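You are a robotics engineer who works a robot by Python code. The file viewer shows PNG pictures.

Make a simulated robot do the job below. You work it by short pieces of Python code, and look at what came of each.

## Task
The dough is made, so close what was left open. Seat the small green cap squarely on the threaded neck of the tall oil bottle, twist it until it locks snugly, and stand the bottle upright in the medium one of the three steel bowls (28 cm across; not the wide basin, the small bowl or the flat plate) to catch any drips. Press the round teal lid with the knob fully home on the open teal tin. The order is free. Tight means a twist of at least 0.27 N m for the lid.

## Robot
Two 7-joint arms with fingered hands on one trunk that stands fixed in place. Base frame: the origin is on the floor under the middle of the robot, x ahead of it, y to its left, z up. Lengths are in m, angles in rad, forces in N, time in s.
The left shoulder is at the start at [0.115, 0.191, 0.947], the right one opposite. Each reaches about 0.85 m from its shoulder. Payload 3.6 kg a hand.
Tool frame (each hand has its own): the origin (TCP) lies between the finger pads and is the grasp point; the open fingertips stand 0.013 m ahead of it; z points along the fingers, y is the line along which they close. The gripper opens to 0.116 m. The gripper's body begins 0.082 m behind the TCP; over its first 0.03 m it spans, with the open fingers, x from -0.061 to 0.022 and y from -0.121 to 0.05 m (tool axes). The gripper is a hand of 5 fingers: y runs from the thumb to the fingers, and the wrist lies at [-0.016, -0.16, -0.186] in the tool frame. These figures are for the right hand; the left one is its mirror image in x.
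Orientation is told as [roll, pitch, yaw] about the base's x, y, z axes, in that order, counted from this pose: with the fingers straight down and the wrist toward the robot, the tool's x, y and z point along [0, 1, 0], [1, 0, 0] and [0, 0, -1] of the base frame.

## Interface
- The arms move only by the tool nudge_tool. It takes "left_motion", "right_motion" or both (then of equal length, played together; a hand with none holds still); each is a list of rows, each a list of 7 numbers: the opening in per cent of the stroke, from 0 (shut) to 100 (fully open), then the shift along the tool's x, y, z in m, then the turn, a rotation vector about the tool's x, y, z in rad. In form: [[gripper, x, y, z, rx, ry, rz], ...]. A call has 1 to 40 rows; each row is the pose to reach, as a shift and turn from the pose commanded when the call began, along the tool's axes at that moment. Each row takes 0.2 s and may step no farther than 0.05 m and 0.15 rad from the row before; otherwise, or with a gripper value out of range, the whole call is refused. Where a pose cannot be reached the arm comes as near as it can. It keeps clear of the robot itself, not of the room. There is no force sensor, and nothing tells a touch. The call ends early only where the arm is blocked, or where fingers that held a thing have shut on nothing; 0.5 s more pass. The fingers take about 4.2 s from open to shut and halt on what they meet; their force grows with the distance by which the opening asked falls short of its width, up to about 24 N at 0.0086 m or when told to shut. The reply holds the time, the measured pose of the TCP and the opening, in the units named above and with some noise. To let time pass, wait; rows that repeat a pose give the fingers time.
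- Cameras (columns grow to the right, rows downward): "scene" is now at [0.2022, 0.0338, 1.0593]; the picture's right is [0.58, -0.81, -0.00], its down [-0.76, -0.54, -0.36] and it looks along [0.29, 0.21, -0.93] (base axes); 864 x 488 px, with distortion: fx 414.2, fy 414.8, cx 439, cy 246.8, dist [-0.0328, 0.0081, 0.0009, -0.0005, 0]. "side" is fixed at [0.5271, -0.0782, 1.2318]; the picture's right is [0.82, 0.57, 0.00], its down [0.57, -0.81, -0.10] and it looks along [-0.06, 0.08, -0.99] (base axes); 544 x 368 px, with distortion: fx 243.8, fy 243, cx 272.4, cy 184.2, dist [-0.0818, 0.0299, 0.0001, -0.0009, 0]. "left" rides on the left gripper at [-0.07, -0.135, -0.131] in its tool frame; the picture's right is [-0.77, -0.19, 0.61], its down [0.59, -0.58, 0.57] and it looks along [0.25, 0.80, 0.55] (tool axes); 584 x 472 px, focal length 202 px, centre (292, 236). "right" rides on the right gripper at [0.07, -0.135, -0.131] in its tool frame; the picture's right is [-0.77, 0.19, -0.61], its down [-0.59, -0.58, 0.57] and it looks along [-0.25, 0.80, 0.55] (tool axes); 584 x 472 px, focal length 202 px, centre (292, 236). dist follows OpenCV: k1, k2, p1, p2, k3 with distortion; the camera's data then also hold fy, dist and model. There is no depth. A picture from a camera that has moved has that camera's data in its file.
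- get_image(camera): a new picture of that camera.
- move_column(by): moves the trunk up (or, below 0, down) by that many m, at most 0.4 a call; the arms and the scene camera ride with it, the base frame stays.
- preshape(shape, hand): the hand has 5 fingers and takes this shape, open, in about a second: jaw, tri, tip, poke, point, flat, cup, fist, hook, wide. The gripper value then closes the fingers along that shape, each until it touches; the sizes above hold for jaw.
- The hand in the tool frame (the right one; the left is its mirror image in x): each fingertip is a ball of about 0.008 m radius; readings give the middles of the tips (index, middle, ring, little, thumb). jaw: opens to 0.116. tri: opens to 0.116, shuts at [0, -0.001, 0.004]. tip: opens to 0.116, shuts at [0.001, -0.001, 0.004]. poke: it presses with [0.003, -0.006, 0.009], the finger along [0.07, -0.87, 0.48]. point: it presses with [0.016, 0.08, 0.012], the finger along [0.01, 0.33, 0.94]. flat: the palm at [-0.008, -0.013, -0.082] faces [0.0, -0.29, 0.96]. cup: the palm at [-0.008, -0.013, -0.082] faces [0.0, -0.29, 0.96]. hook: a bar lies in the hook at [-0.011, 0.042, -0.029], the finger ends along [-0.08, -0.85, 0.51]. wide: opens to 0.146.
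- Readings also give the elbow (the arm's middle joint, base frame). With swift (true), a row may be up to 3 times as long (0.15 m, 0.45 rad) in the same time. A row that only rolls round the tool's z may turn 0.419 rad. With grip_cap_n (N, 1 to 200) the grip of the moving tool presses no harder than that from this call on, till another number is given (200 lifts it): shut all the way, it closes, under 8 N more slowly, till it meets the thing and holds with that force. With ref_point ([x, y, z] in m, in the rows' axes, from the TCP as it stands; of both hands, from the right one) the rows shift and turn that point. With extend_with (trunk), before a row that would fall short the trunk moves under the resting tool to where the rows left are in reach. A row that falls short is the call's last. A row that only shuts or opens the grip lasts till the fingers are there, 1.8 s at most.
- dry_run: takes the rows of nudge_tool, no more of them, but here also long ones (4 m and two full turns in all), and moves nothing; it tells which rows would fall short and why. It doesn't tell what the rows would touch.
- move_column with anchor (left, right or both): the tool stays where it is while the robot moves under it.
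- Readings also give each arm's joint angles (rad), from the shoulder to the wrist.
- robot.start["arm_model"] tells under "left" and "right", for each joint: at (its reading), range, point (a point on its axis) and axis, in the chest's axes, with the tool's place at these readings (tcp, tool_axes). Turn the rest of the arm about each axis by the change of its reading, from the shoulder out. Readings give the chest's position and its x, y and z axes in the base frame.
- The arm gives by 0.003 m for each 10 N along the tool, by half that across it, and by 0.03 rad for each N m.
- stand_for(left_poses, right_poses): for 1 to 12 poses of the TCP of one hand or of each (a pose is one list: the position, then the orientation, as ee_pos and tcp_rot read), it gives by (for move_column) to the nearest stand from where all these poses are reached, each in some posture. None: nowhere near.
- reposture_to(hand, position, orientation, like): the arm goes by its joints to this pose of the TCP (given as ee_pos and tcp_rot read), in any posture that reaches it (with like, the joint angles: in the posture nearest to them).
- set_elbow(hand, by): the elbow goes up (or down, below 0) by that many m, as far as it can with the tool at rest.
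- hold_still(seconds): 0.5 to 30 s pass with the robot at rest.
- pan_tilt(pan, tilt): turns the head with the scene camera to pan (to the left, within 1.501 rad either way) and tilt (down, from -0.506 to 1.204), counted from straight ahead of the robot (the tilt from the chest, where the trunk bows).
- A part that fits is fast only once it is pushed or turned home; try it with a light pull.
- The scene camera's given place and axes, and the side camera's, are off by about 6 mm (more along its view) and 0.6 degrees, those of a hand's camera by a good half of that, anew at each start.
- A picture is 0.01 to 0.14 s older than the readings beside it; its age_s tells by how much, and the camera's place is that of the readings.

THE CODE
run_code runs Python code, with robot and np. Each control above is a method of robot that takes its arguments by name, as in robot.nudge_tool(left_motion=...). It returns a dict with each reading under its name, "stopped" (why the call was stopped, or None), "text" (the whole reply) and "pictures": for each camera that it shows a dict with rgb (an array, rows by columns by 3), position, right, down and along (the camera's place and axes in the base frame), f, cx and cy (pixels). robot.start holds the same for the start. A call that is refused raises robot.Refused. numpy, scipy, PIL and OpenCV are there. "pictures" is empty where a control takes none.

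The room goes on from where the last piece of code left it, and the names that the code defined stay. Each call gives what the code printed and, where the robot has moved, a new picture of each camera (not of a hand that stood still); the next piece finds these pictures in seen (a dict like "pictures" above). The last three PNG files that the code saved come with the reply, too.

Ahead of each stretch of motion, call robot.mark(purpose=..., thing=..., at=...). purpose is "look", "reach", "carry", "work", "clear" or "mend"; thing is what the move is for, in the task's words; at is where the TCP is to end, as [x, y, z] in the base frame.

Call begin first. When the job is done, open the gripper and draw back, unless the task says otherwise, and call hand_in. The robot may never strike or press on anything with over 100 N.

Request:
begin()

```text
The code runs in /workdir/runs/start0.
time: 0.0
left_ee_pos: [0.2595, 0.3449, 0.4946]
left_tcp_rot: [0.0, 0.001, 0.0]
left_finger_gap: 0.1157
left_shape: jaw
left_fingertips: [[-0.0097, 0.0657, 0.0045], [0.01, 0.0663, 0.0054], [0.0278, 0.066, -0.0007], [0.0443, 0.0655, -0.0199], [-0.0003, -0.0676, 0.0043]]
left_joint angles: [-0.834, 0.665, 0.12, 2.225, 0.236, -0.171, 0.428]
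left_elbow: [-0.1309, 0.3639, 0.8543]
right_ee_pos: [0.6913, -0.3364, 0.4933]
right_tcp_rot: [-0.001, 0.0, 0.0]
right_finger_gap: 0.1159
right_shape: jaw
right_fingertips: [[0.0087, 0.0656, 0.004], [-0.0096, 0.0657, 0.0048], [-0.0276, 0.0664, 0.0002], [-0.0435, 0.0663, -0.0206], [0.0, -0.0673, 0.0042]]
right_joint angles: [0.576, 0.614, 0.014, 1.401, 0.525, -0.787, 0.08]
right_elbow: [0.2379, -0.354, 0.6882]
trunk travel left (down, up): [-0.136, 0.627]
chest position: [0.1071, 0.0003, 0.9455]
chest axes: [[0.9333, 0.0, -0.3592], [0.0, 1.0, 0.0], [0.3592, 0.0, 0.9333]]
head pan, tilt: [0.621, 1.201]
at 0 s; pictures: scene, right, left, side
```

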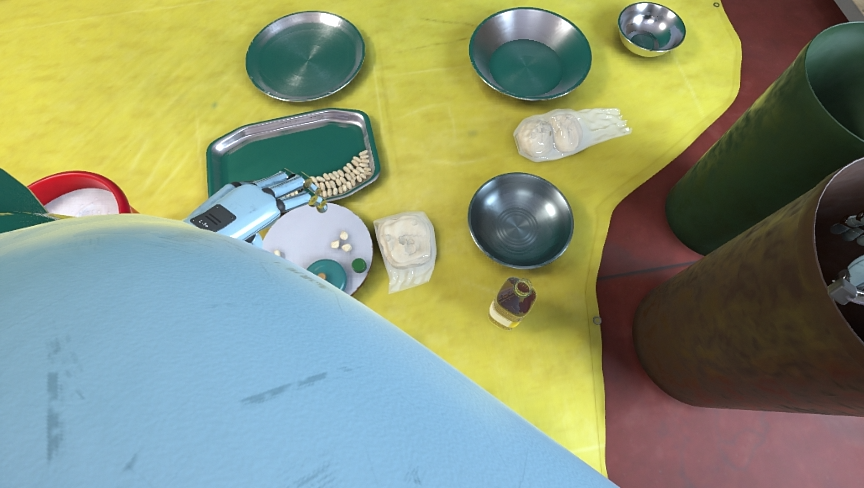

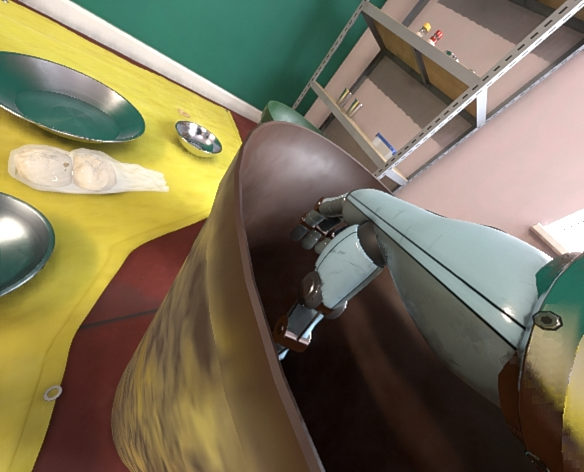

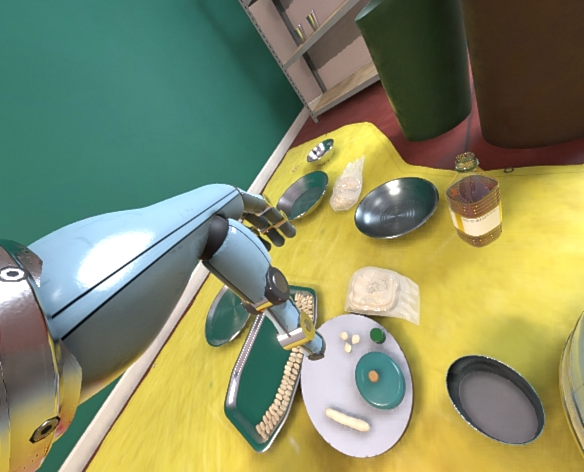

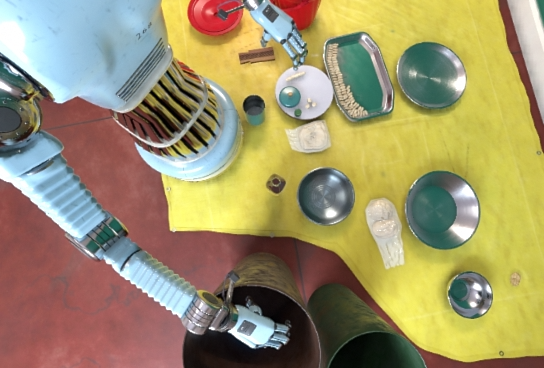

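```python
import json
from PIL import Image
s=robot.start
print(s.keys())
print(s['text'])
print(json.dumps(s['arm_model'],default=lambda o:o.tolist()))
for k,v in s['pictures'].items():
    print(k,{a:(b if a!='rgb' else b.shape) for a,b in v.items()})
def up(img,name,box=None,k=3):
    im=Image.fromarray(img)
    if box: im=im.crop(box)
    im=im.resize((int(im.width*k),int(im.height*k)),Image.BICUBIC); im.save(name)
up(s['pictures']['side']['rgb'],'side.png',k=3)
up(s['pictures']['left']['rgb'],'left.png',k=2.5)
up(s['pictures']['scene']['rgb'],'scene.png',k=2)
```

```text
dict_keys(['stopped', 'text', 'time', 'left_ee_pos', 'left_tcp_rot', 'left_finger_gap', 'left_shape', 'left_fingertips', 'left_joint angles', 'left_elbow', 'right_ee_pos', 'right_tcp_rot', 'right_finger_gap', 'right_shape', 'right_fingertips', 'right_joint angles', 'right_elbow', 'trunk travel left (down, up)', 'chest position', 'chest axes', 'head pan, tilt', 'pictures', 'arm_model'])
time: 0.0
left_ee_pos: [0.2595, 0.3449, 0.4946]
left_tcp_rot: [0.0, 0.001, 0.0]
left_finger_gap: 0.1157
left_shape: jaw
left_fingertips: [[-0.0097, 0.0657, 0.0045], [0.01, 0.0663, 0.0054], [0.0278, 0.066, -0.0007], [0.0443, 0.0655, -0.0199], [-0.0003, -0.0676, 0.0043]]
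left_joint angles: [-0.834, 0.665, 0.12, 2.225, 0.236, -0.171, 0.428]
left_elbow: [-0.1309, 0.3639, 0.8543]
right_ee_pos: [0.6913, -0.3364, 0.4933]
right_tcp_rot: [-0.001, 0.0, 0.0]
right_finger_gap: 0.1159
right_shape: jaw
right_fingertips: [[0.0087, 0.0656, 0.004], [-0.0096, 0.0657, 0.0048], [-0.0276, 0.0664, 0.0002], [-0.0435, 0.0663, -0.0206], [0.0, -0.0673, 0.0042]]
right_joint angles: [0.576, 0.614, 0.014, 1.401, 0.525, -0.787, 0.08]
right_elbow: [0.2379, -0.354, 0.6882]
trunk travel left (down, up): [-0.136, 0.627]
chest position: [0.1071, 0.0003, 0.9455]
chest axes: [[0.9333, 0.0, -0.3592], [0.0, 1.0, 0.0], [0.3592, 0.0, 0.9333]]
head pan, tilt: [0.621, 1.201]
{"left": {"at": [-0.83374, 0.66532, 0.11973, 2.22529, 0.23544, -0.17034, 0.42795], "range": [[-1.15192, 2.96706], [-0.40143, 2.56563], [-2.56563, 2.56563], [0.03491, 2.51327], [-2.86234, 2.86234], [-2.00713, 2.00713], [-3.00197, 3.00197]], "point": [[0.0204, 0.1246, -0.0018], [0.0055, 0.1906, 0.0045], [-0.0592, 0.24, -0.0418], [-0.1898, 0.3642, -0.1685], [-0.1035, 0.3755, -0.2105], [0.0875, 0.3617, -0.2512], [0.1389, 0.3617, -0.2709]], "axis": [[0.0001, -0.9553, -0.2955], [0.6723, 0.2188, -0.7072], [0.6914, -0.5268, 0.4943], [-0.1821, -0.7893, -0.5864], [-0.9756, 0.0705, 0.2082], [-0.1484, -0.9098, -0.3876], [-0.9339, 0.0001, 0.3575]], "slides": [false, false, false, false, false, false, false], "tcp": [0.3039, 0.3455, -0.3676], "tool_axes": [[0.0001, 1.0, 0.0], [0.9332, -0.0001, 0.3593], [0.3593, 0.0, -0.9332]]}, "right": {"at": [0.57526, 0.61488, 0.01431, 1.40202, 0.52517, -0.78749, 0.08098], "range": [[-1.15192, 2.96706], [-0.40143, 2.56563], [-2.56563, 2.56563], [0.03491, 2.51327], [-2.86234, 2.86234], [-2.00713, 2.00713], [-3.00197, 3.00197]], "point": [[0.0204, -0.1246, -0.0018], [0.0313, -0.1917, 0.0013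], [0.0798, -0.2414, -0.0615], [0.2172, -0.3532, -0.1926], [0.312, -0.3639, -0.1769], [0.4905, -0.3527, -0.0971], [0.5418, -0.3527, -0.1168]], "axis": [[-0.0001, -0.9553, 0.2955], [-0.8389, -0.1608, -0.5199], [0.5175, -0.5316, -0.6705], [-0.1806, -0.8338, 0.5217], [0.9115, 0.0574, 0.4073], [0.029, -0.9967, 0.0755], [0.9339, 0.0001, -0.3575]], "slides": [false, false, false, false, false, false, false], "tcp": [0.7068, -0.3365, -0.2135], "tool_axes": [[-0.0001, 1.0, 0.0], [0.9333, 0.0001, 0.3592], [0.3592, 0.0, -0.9333]]}}
scene {'position': array([0.2022, 0.0338, 1.0593]), 'right': array([ 5.816e-01, -8.134e-01, -2.000e-04]), 'down': array([-0.7583, -0.5421, -0.3621]), 'along': array([ 0.2945,  0.2107, -0.9321]), 'f': 414.2, 'cx': 439.0, 'cy': 246.8, 'fy': 414.8, 'dist': array([-0.0328,  0.0081,  0.0009, -0.0005,  0.    ]), 'model': 'radial', 'age_s': 0.068, 'rgb': (488, 864, 3)}
right {'position': array([ 0.557 , -0.2658,  0.6259]), 'right': array([ 0.1882, -0.7697,  0.6101]), 'down': array([-0.5772, -0.5893, -0.5654]), 'along': array([ 0.7946, -0.2457, -0.5552]), 'f': 201.8, 'cx': 292.0, 'cy': 236.0, 'age_s': 0.069, 'rgb': (472, 584, 3)}
left {'position': array([0.1241, 0.2745, 0.6255]), 'right': array([-0.1866, -0.7697, -0.6106]), 'down': array([-0.5765,  0.589 , -0.5663]), 'along': array([ 0.7955,  0.2465, -0.5536]), 'f': 201.8, 'cx': 292.0, 'cy': 236.0, 'age_s': 0.101, 'rgb': (472, 584, 3)}
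side {'position': array([ 0.5271, -0.0782,  1.2318]), 'right': array([0.8187, 0.5742, 0.    ]), 'down': array([ 0.5712, -0.8145, -0.1019]), 'along': array([-0.0585,  0.0834, -0.9948]), 'f': 243.8, 'cx': 272.4, 'cy': 184.2, 'fy': 243.0, 'dist': array([-0.0818,  0.0299,  0.0001, -0.0009,  0.    ]), 'model': 'radial', 'age_s': 0.092, 'rgb': (368, 544, 3)}
at 0 s; pictures: side.png, left.png, scene.png
```

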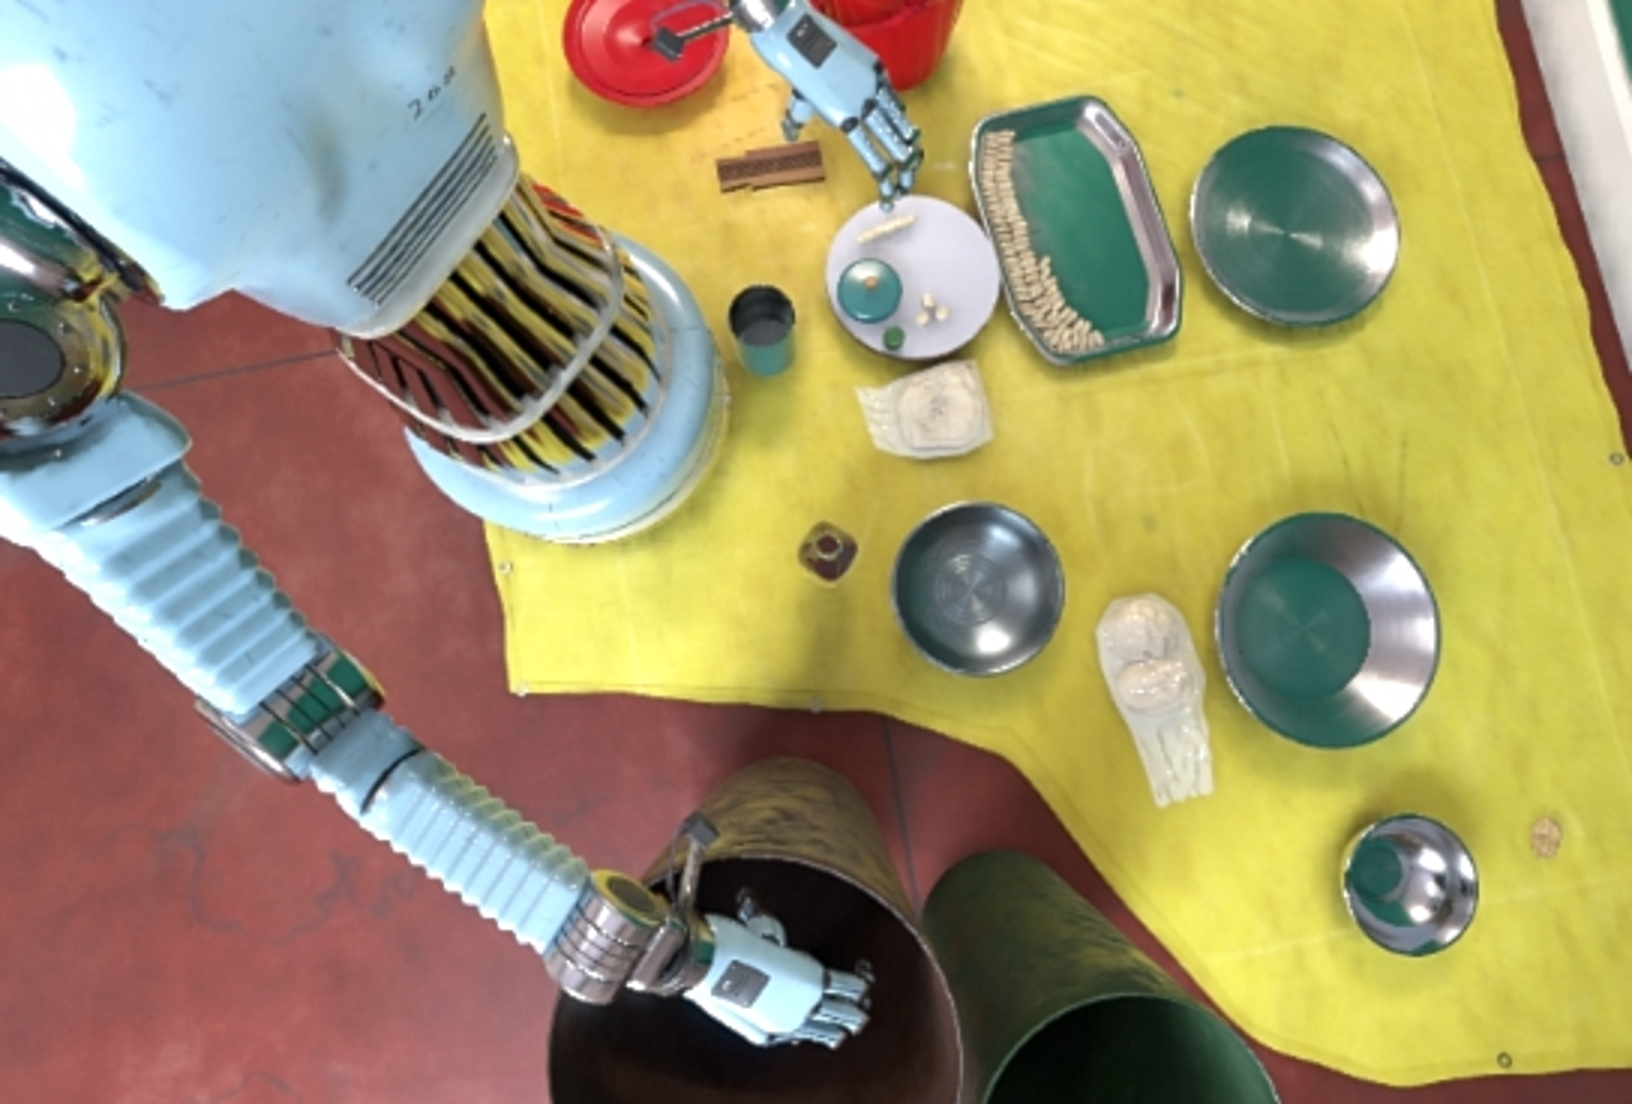

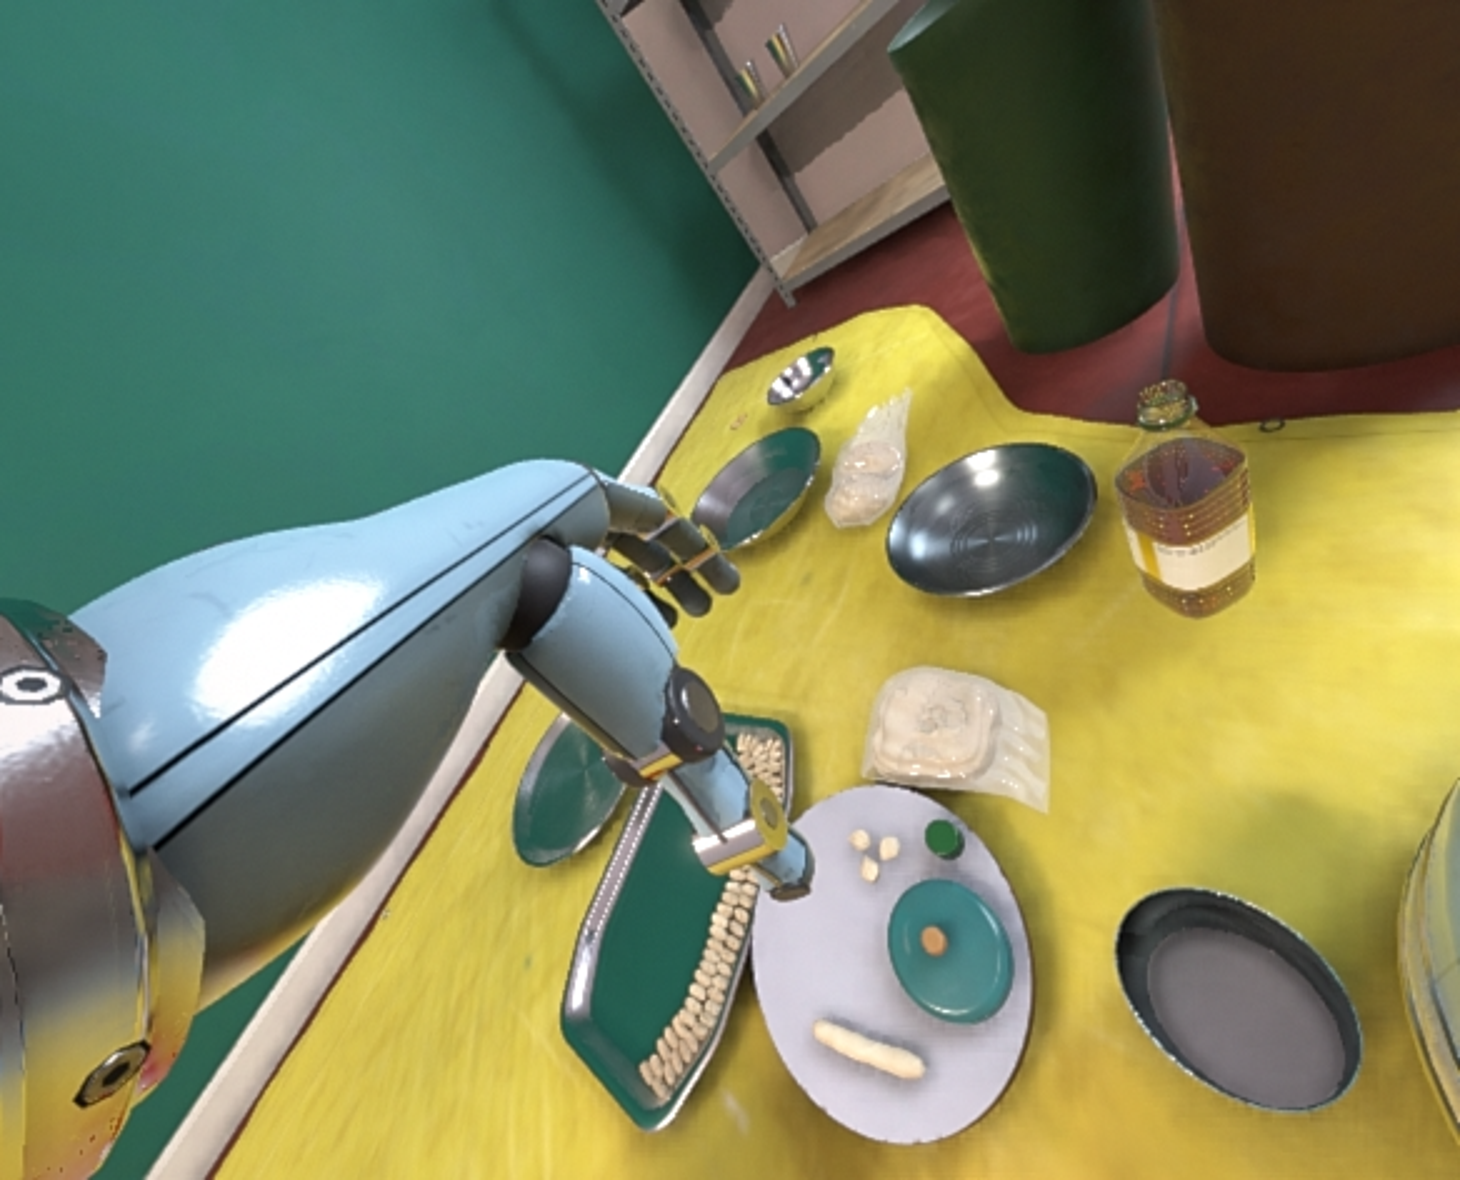

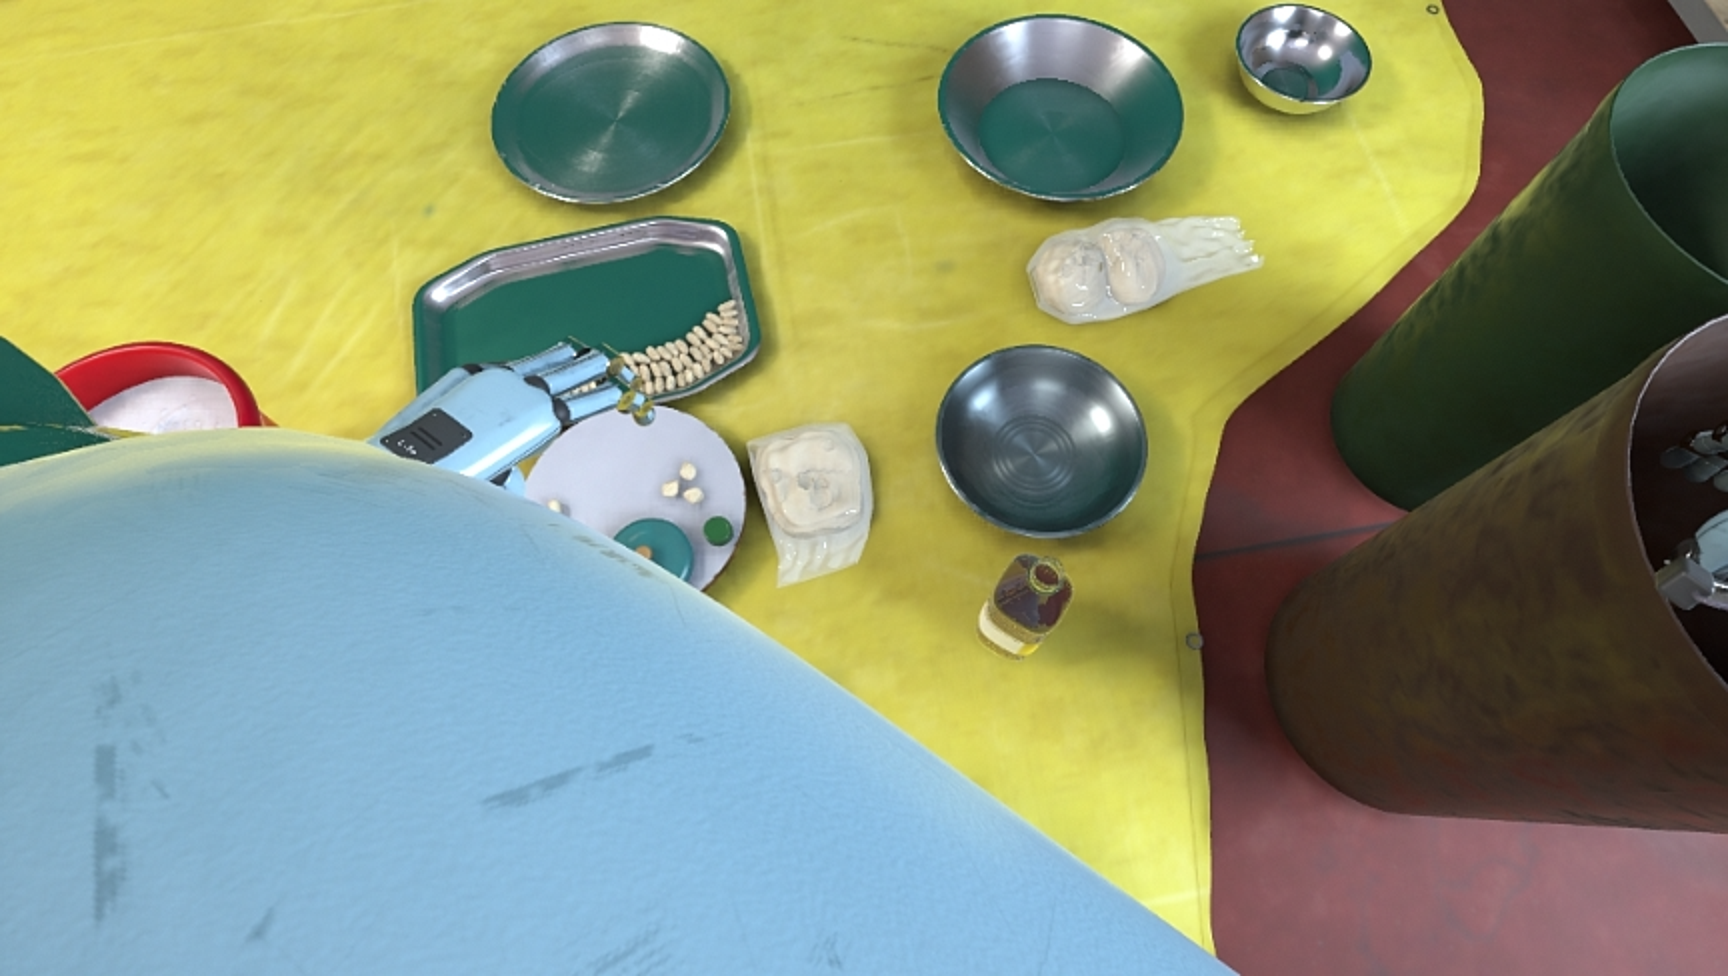

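```python
import cv2
from scipy.spatial.transform import Rotation as Ro, Slerp
from scipy.optimize import least_squares
from PIL import ImageDraw
np.set_printoptions(precision=4,suppress=True,linewidth=160)
def camR(c):
    R=np.array([c['right'],c['down'],c['along']],float)
    u,_,vt=np.linalg.svd(R); return u@vt
def K(c): return np.array([[c['f'],0,c['cx']],[0,c.get('fy',c['f']),c['cy']],[0,0,1.]])
def D(c): return np.array(c.get('dist',np.zeros(5)),float)
def ray(c,u,v):
    p=cv2.undistortPoints(np.array([[[u,v]]],float),K(c),D(c))[0,0]
    d=camR(c).T@np.array([p[0],p[1],1.]); return np.array(c['position'],float),d/np.linalg.norm(d)
def onz(c,u,v,z):
    o,d=ray(c,u,v); return o+d*(z-o[2])/d[2]
def proj(c,P):
    P=np.atleast_2d(np.array(P,float)); Q=(P-c['position'])@camR(c).T
    p,_=cv2.projectPoints(Q,np.zeros(3),np.zeros(3),K(c),D(c)); return p[:,0]
def tri(obs):
    A=np.zeros((3,3));b=np.zeros(3)
    for c,u,v in obs:
        o,d=ray(c,u,v);M=np.eye(3)-np.outer(d,d);A+=M;b+=M@o
    P=np.linalg.solve(A,b)
    return P,[ (proj(c,P)[0]-[u,v]).round(1).tolist() for c,u,v in obs]
def grab(cam,n=4):
    L=[robot.get_image(camera=cam)['pictures'][cam] for i in range(n)]
    c=dict(L[-1]); c['rgb']=np.mean([l['rgb'].astype(float) for l in L],0).round().astype(np.uint8)
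    for k in ('position','right','down','along'): c[k]=np.mean([l[k] for l in L],0)
    return c
def zoom(c,box,k=8,name=None,curves=(),grid=10,gain=1.0):
    x0,y0,x1,y1=[int(round(b)) for b in box]
    img=c['rgb']
    if gain!=1: img=(255*(img/255.)**(1/gain)).astype(np.uint8)
    im=Image.fromarray(img).crop((x0,y0,x1,y1)).resize((int((x1-x0)*k),int((y1-y0)*k)),Image.BICUBIC)
    d=ImageDraw.Draw(im)
    if grid:
        for x in range((x0//grid+1)*grid,x1,grid):
            X=(x-x0+.5)*k; d.line([(X,0),(X,8)],fill='white'); d.text((X+2,8),str(x),fill='white')
        for y in range((y0//grid+1)*grid,y1,grid):
            Y=(y-y0+.5)*k; d.line([(0,Y),(8,Y)],fill='white'); d.text((10,Y-4),str(y),fill='white')
    for P,col in curves:
        p=(proj(c,P)-[x0,y0]+.5)*k
        for q in p: d.ellipse([q[0]-1,q[1]-1,q[0]+1,q[1]+1],fill=col)
    if name: im.save(name)
    return im
def mont(ims,name):
    W=sum(i.width for i in ims);H=max(i.height for i in ims)
    m=Image.new('RGB',(W,H));x=0
    for i in ims: m.paste(i,(x,0));x+=i.width
    m.save(name)
def circ(c,r,n=48,R=None):
    a=np.linspace(0,2*np.pi,n,endpoint=False); P=np.c_[r*np.cos(a),r*np.sin(a),0*a]
    if R is not None: P=P@R.T
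    return P+np.array(c)
P0={k:grab(k,6) for k in ('scene','side','left','right')}
zoom(P0['left'],(330,300,570,460),6,'a.png')
mont([zoom(P0['side'],(230,60,340,140),9),zoom(P0['scene'],(295,235,385,315),9)],'b.png')
mont([zoom(P0['left'],(435,140,515,255),8),zoom(P0['scene'],(480,265,550,340),10),zoom(P0['side'],(258,165,295,205),12)],'c.png')
print(robot.get_image(camera='side')['text'])
```

```text
taken
at 0 s; pictures: a.png, b.png, c.png
```

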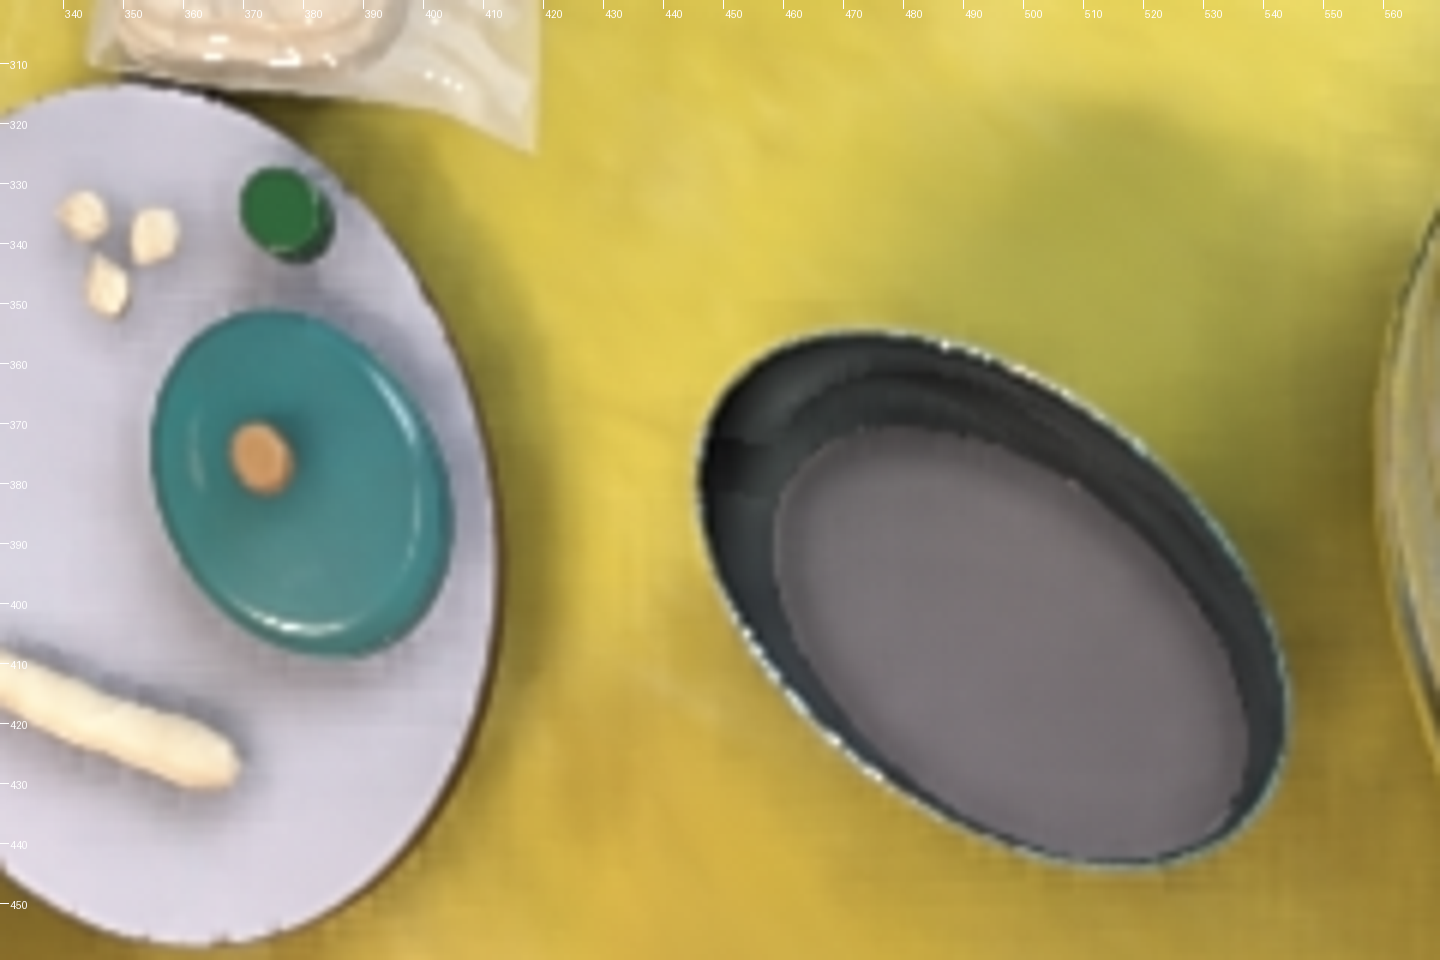

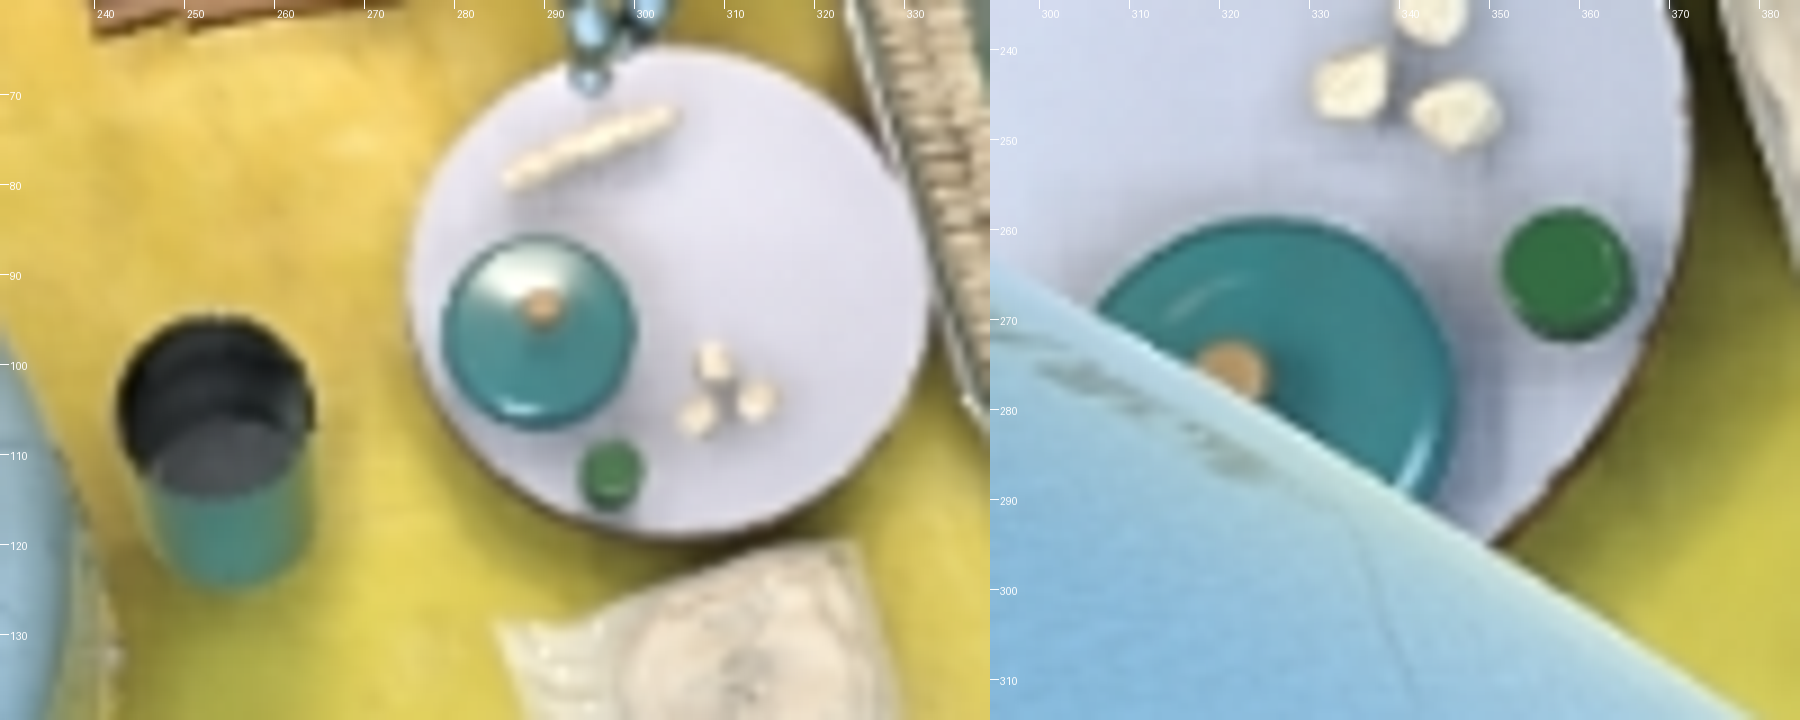

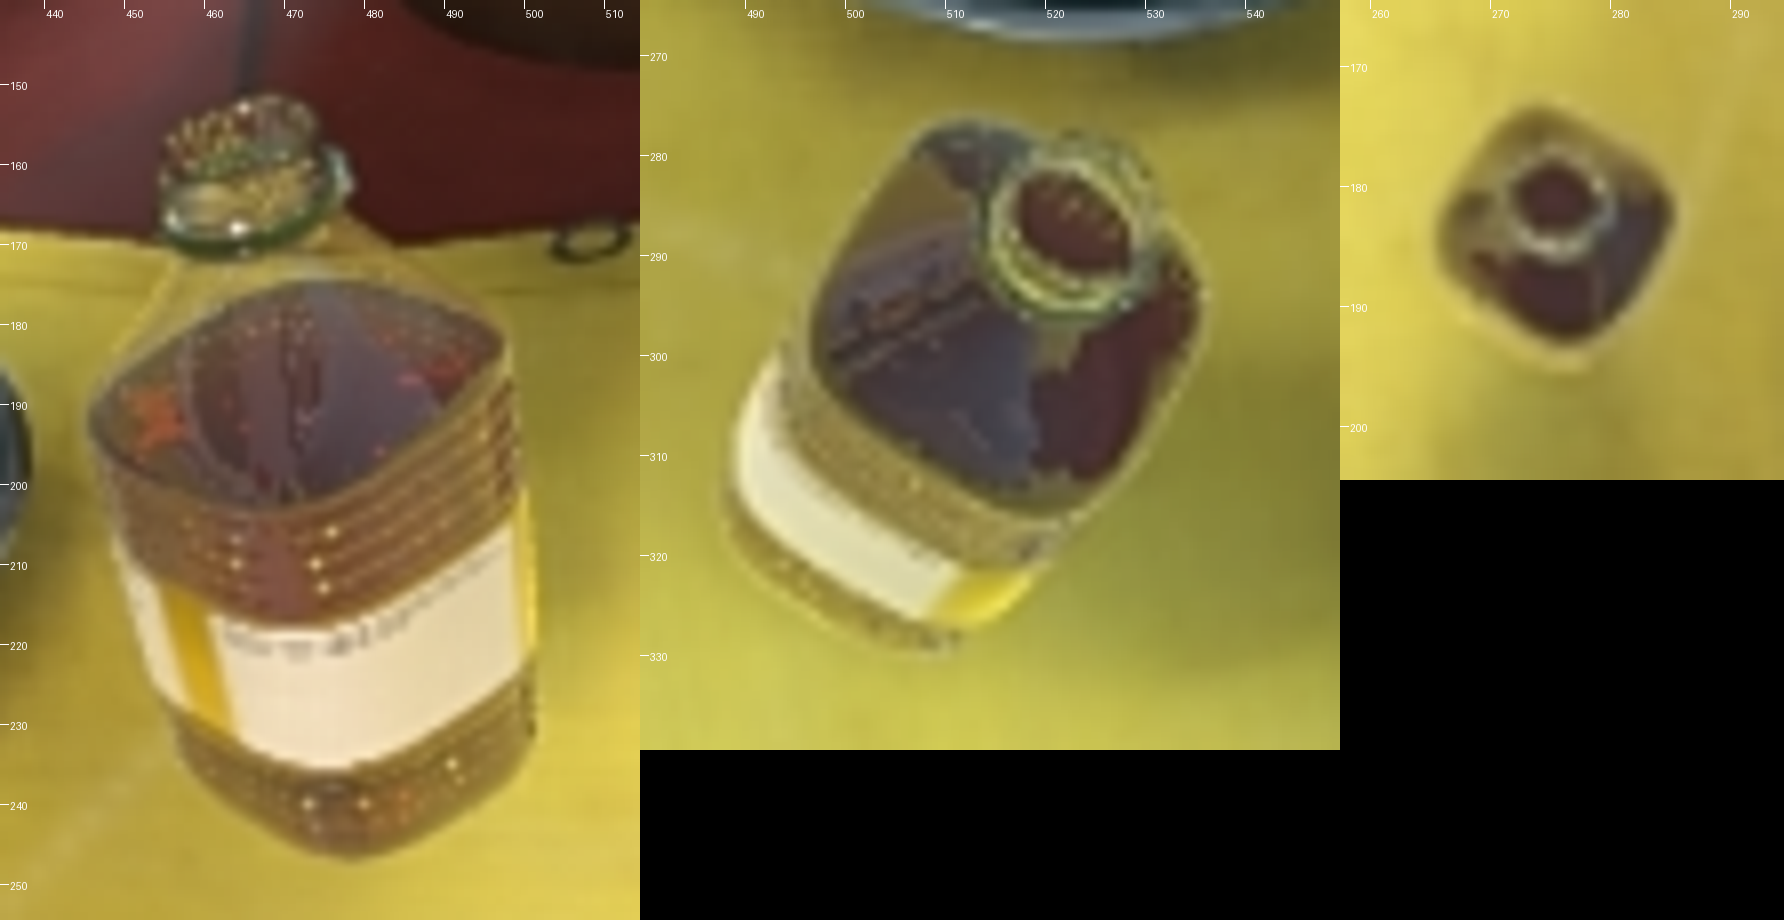

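```python
L,Rr,S,H=P0['left'],P0['right'],P0['side'],P0['scene']
feat={
'cap':[(L,375.7,334.2),(S,297.4,111.7),(H,358.6,264.2)],
'knob':[(L,373,375.9),(S,289.8,93.4),(H,321.2,276.2)],
'd1':[(L,343.3,335.2),(S,313.6,104),(H,343.6,235.7)],
'd2':[(L,355.1,338.7),(S,307,105.7),(H,346.2,247.1)],
'd3':[(L,347.3,347.2),(S,308.8,99.5),(H,334.7,244.2)],
'neck':[(L,464.2,156.8),(S,275.3,180.8),(H,523,285)],
'tin':[(L,493,397),(S,253.5,104.7)],
'eye':[(L,508.2,169.7),(S,272,235),(H,597,320),(Rr,53,393)],
'bowl':[(L,396,215),(S,324,196),(H,515,226)],
}
for k,o in feat.items(): print(k,*tri(o))
zoom(S,(150,150,544,368),4,'a.png')
zoom(H,(440,0,864,430),3,'b.png')
zoom(Rr,(0,0,420,472),3,'c.png',gain=1.5)
```

```text
cap [0.3528 0.3887 0.0722] [[-2.7, -1.0], [0.2, 0.0], [0.4, 2.9]]
knob [0.2721 0.4345 0.0964] [[-3.7, -1.6], [-0.0, 0.3], [0.3, 3.0]]
d1 [0.3945 0.4755 0.0591] [[-2.2, -0.3], [0.1, 0.1], [0.9, 2.3]]
d2 [0.3725 0.4484 0.0591] [[-2.7, -0.7], [0.2, 0.1], [0.8, 2.9]]
d3 [0.3616 0.4781 0.0619] [[-2.9, -0.6], [-0.1, 0.4], [0.6, 2.4]]
neck [0.4727 0.0223 0.2858] [[-3.8, 0.6], [0.5, -0.8], [2.4, 3.9]]
tin [0.1723 0.2641 0.1471] [[-5.6, -1.9], [-1.2, 0.3]]
eye [ 0.6009 -0.1851  0.009 ] [[-3.1, 1.0], [0.2, 0.3], [2.8, 4.1], [-3.8, -1.3]]
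bowl [0.6985 0.1242 0.0204] [[-2.9, 0.4], [-0.2, -0.5], [2.5, 2.9]]
at 0 s; pictures: a.png, b.png, c.png
```

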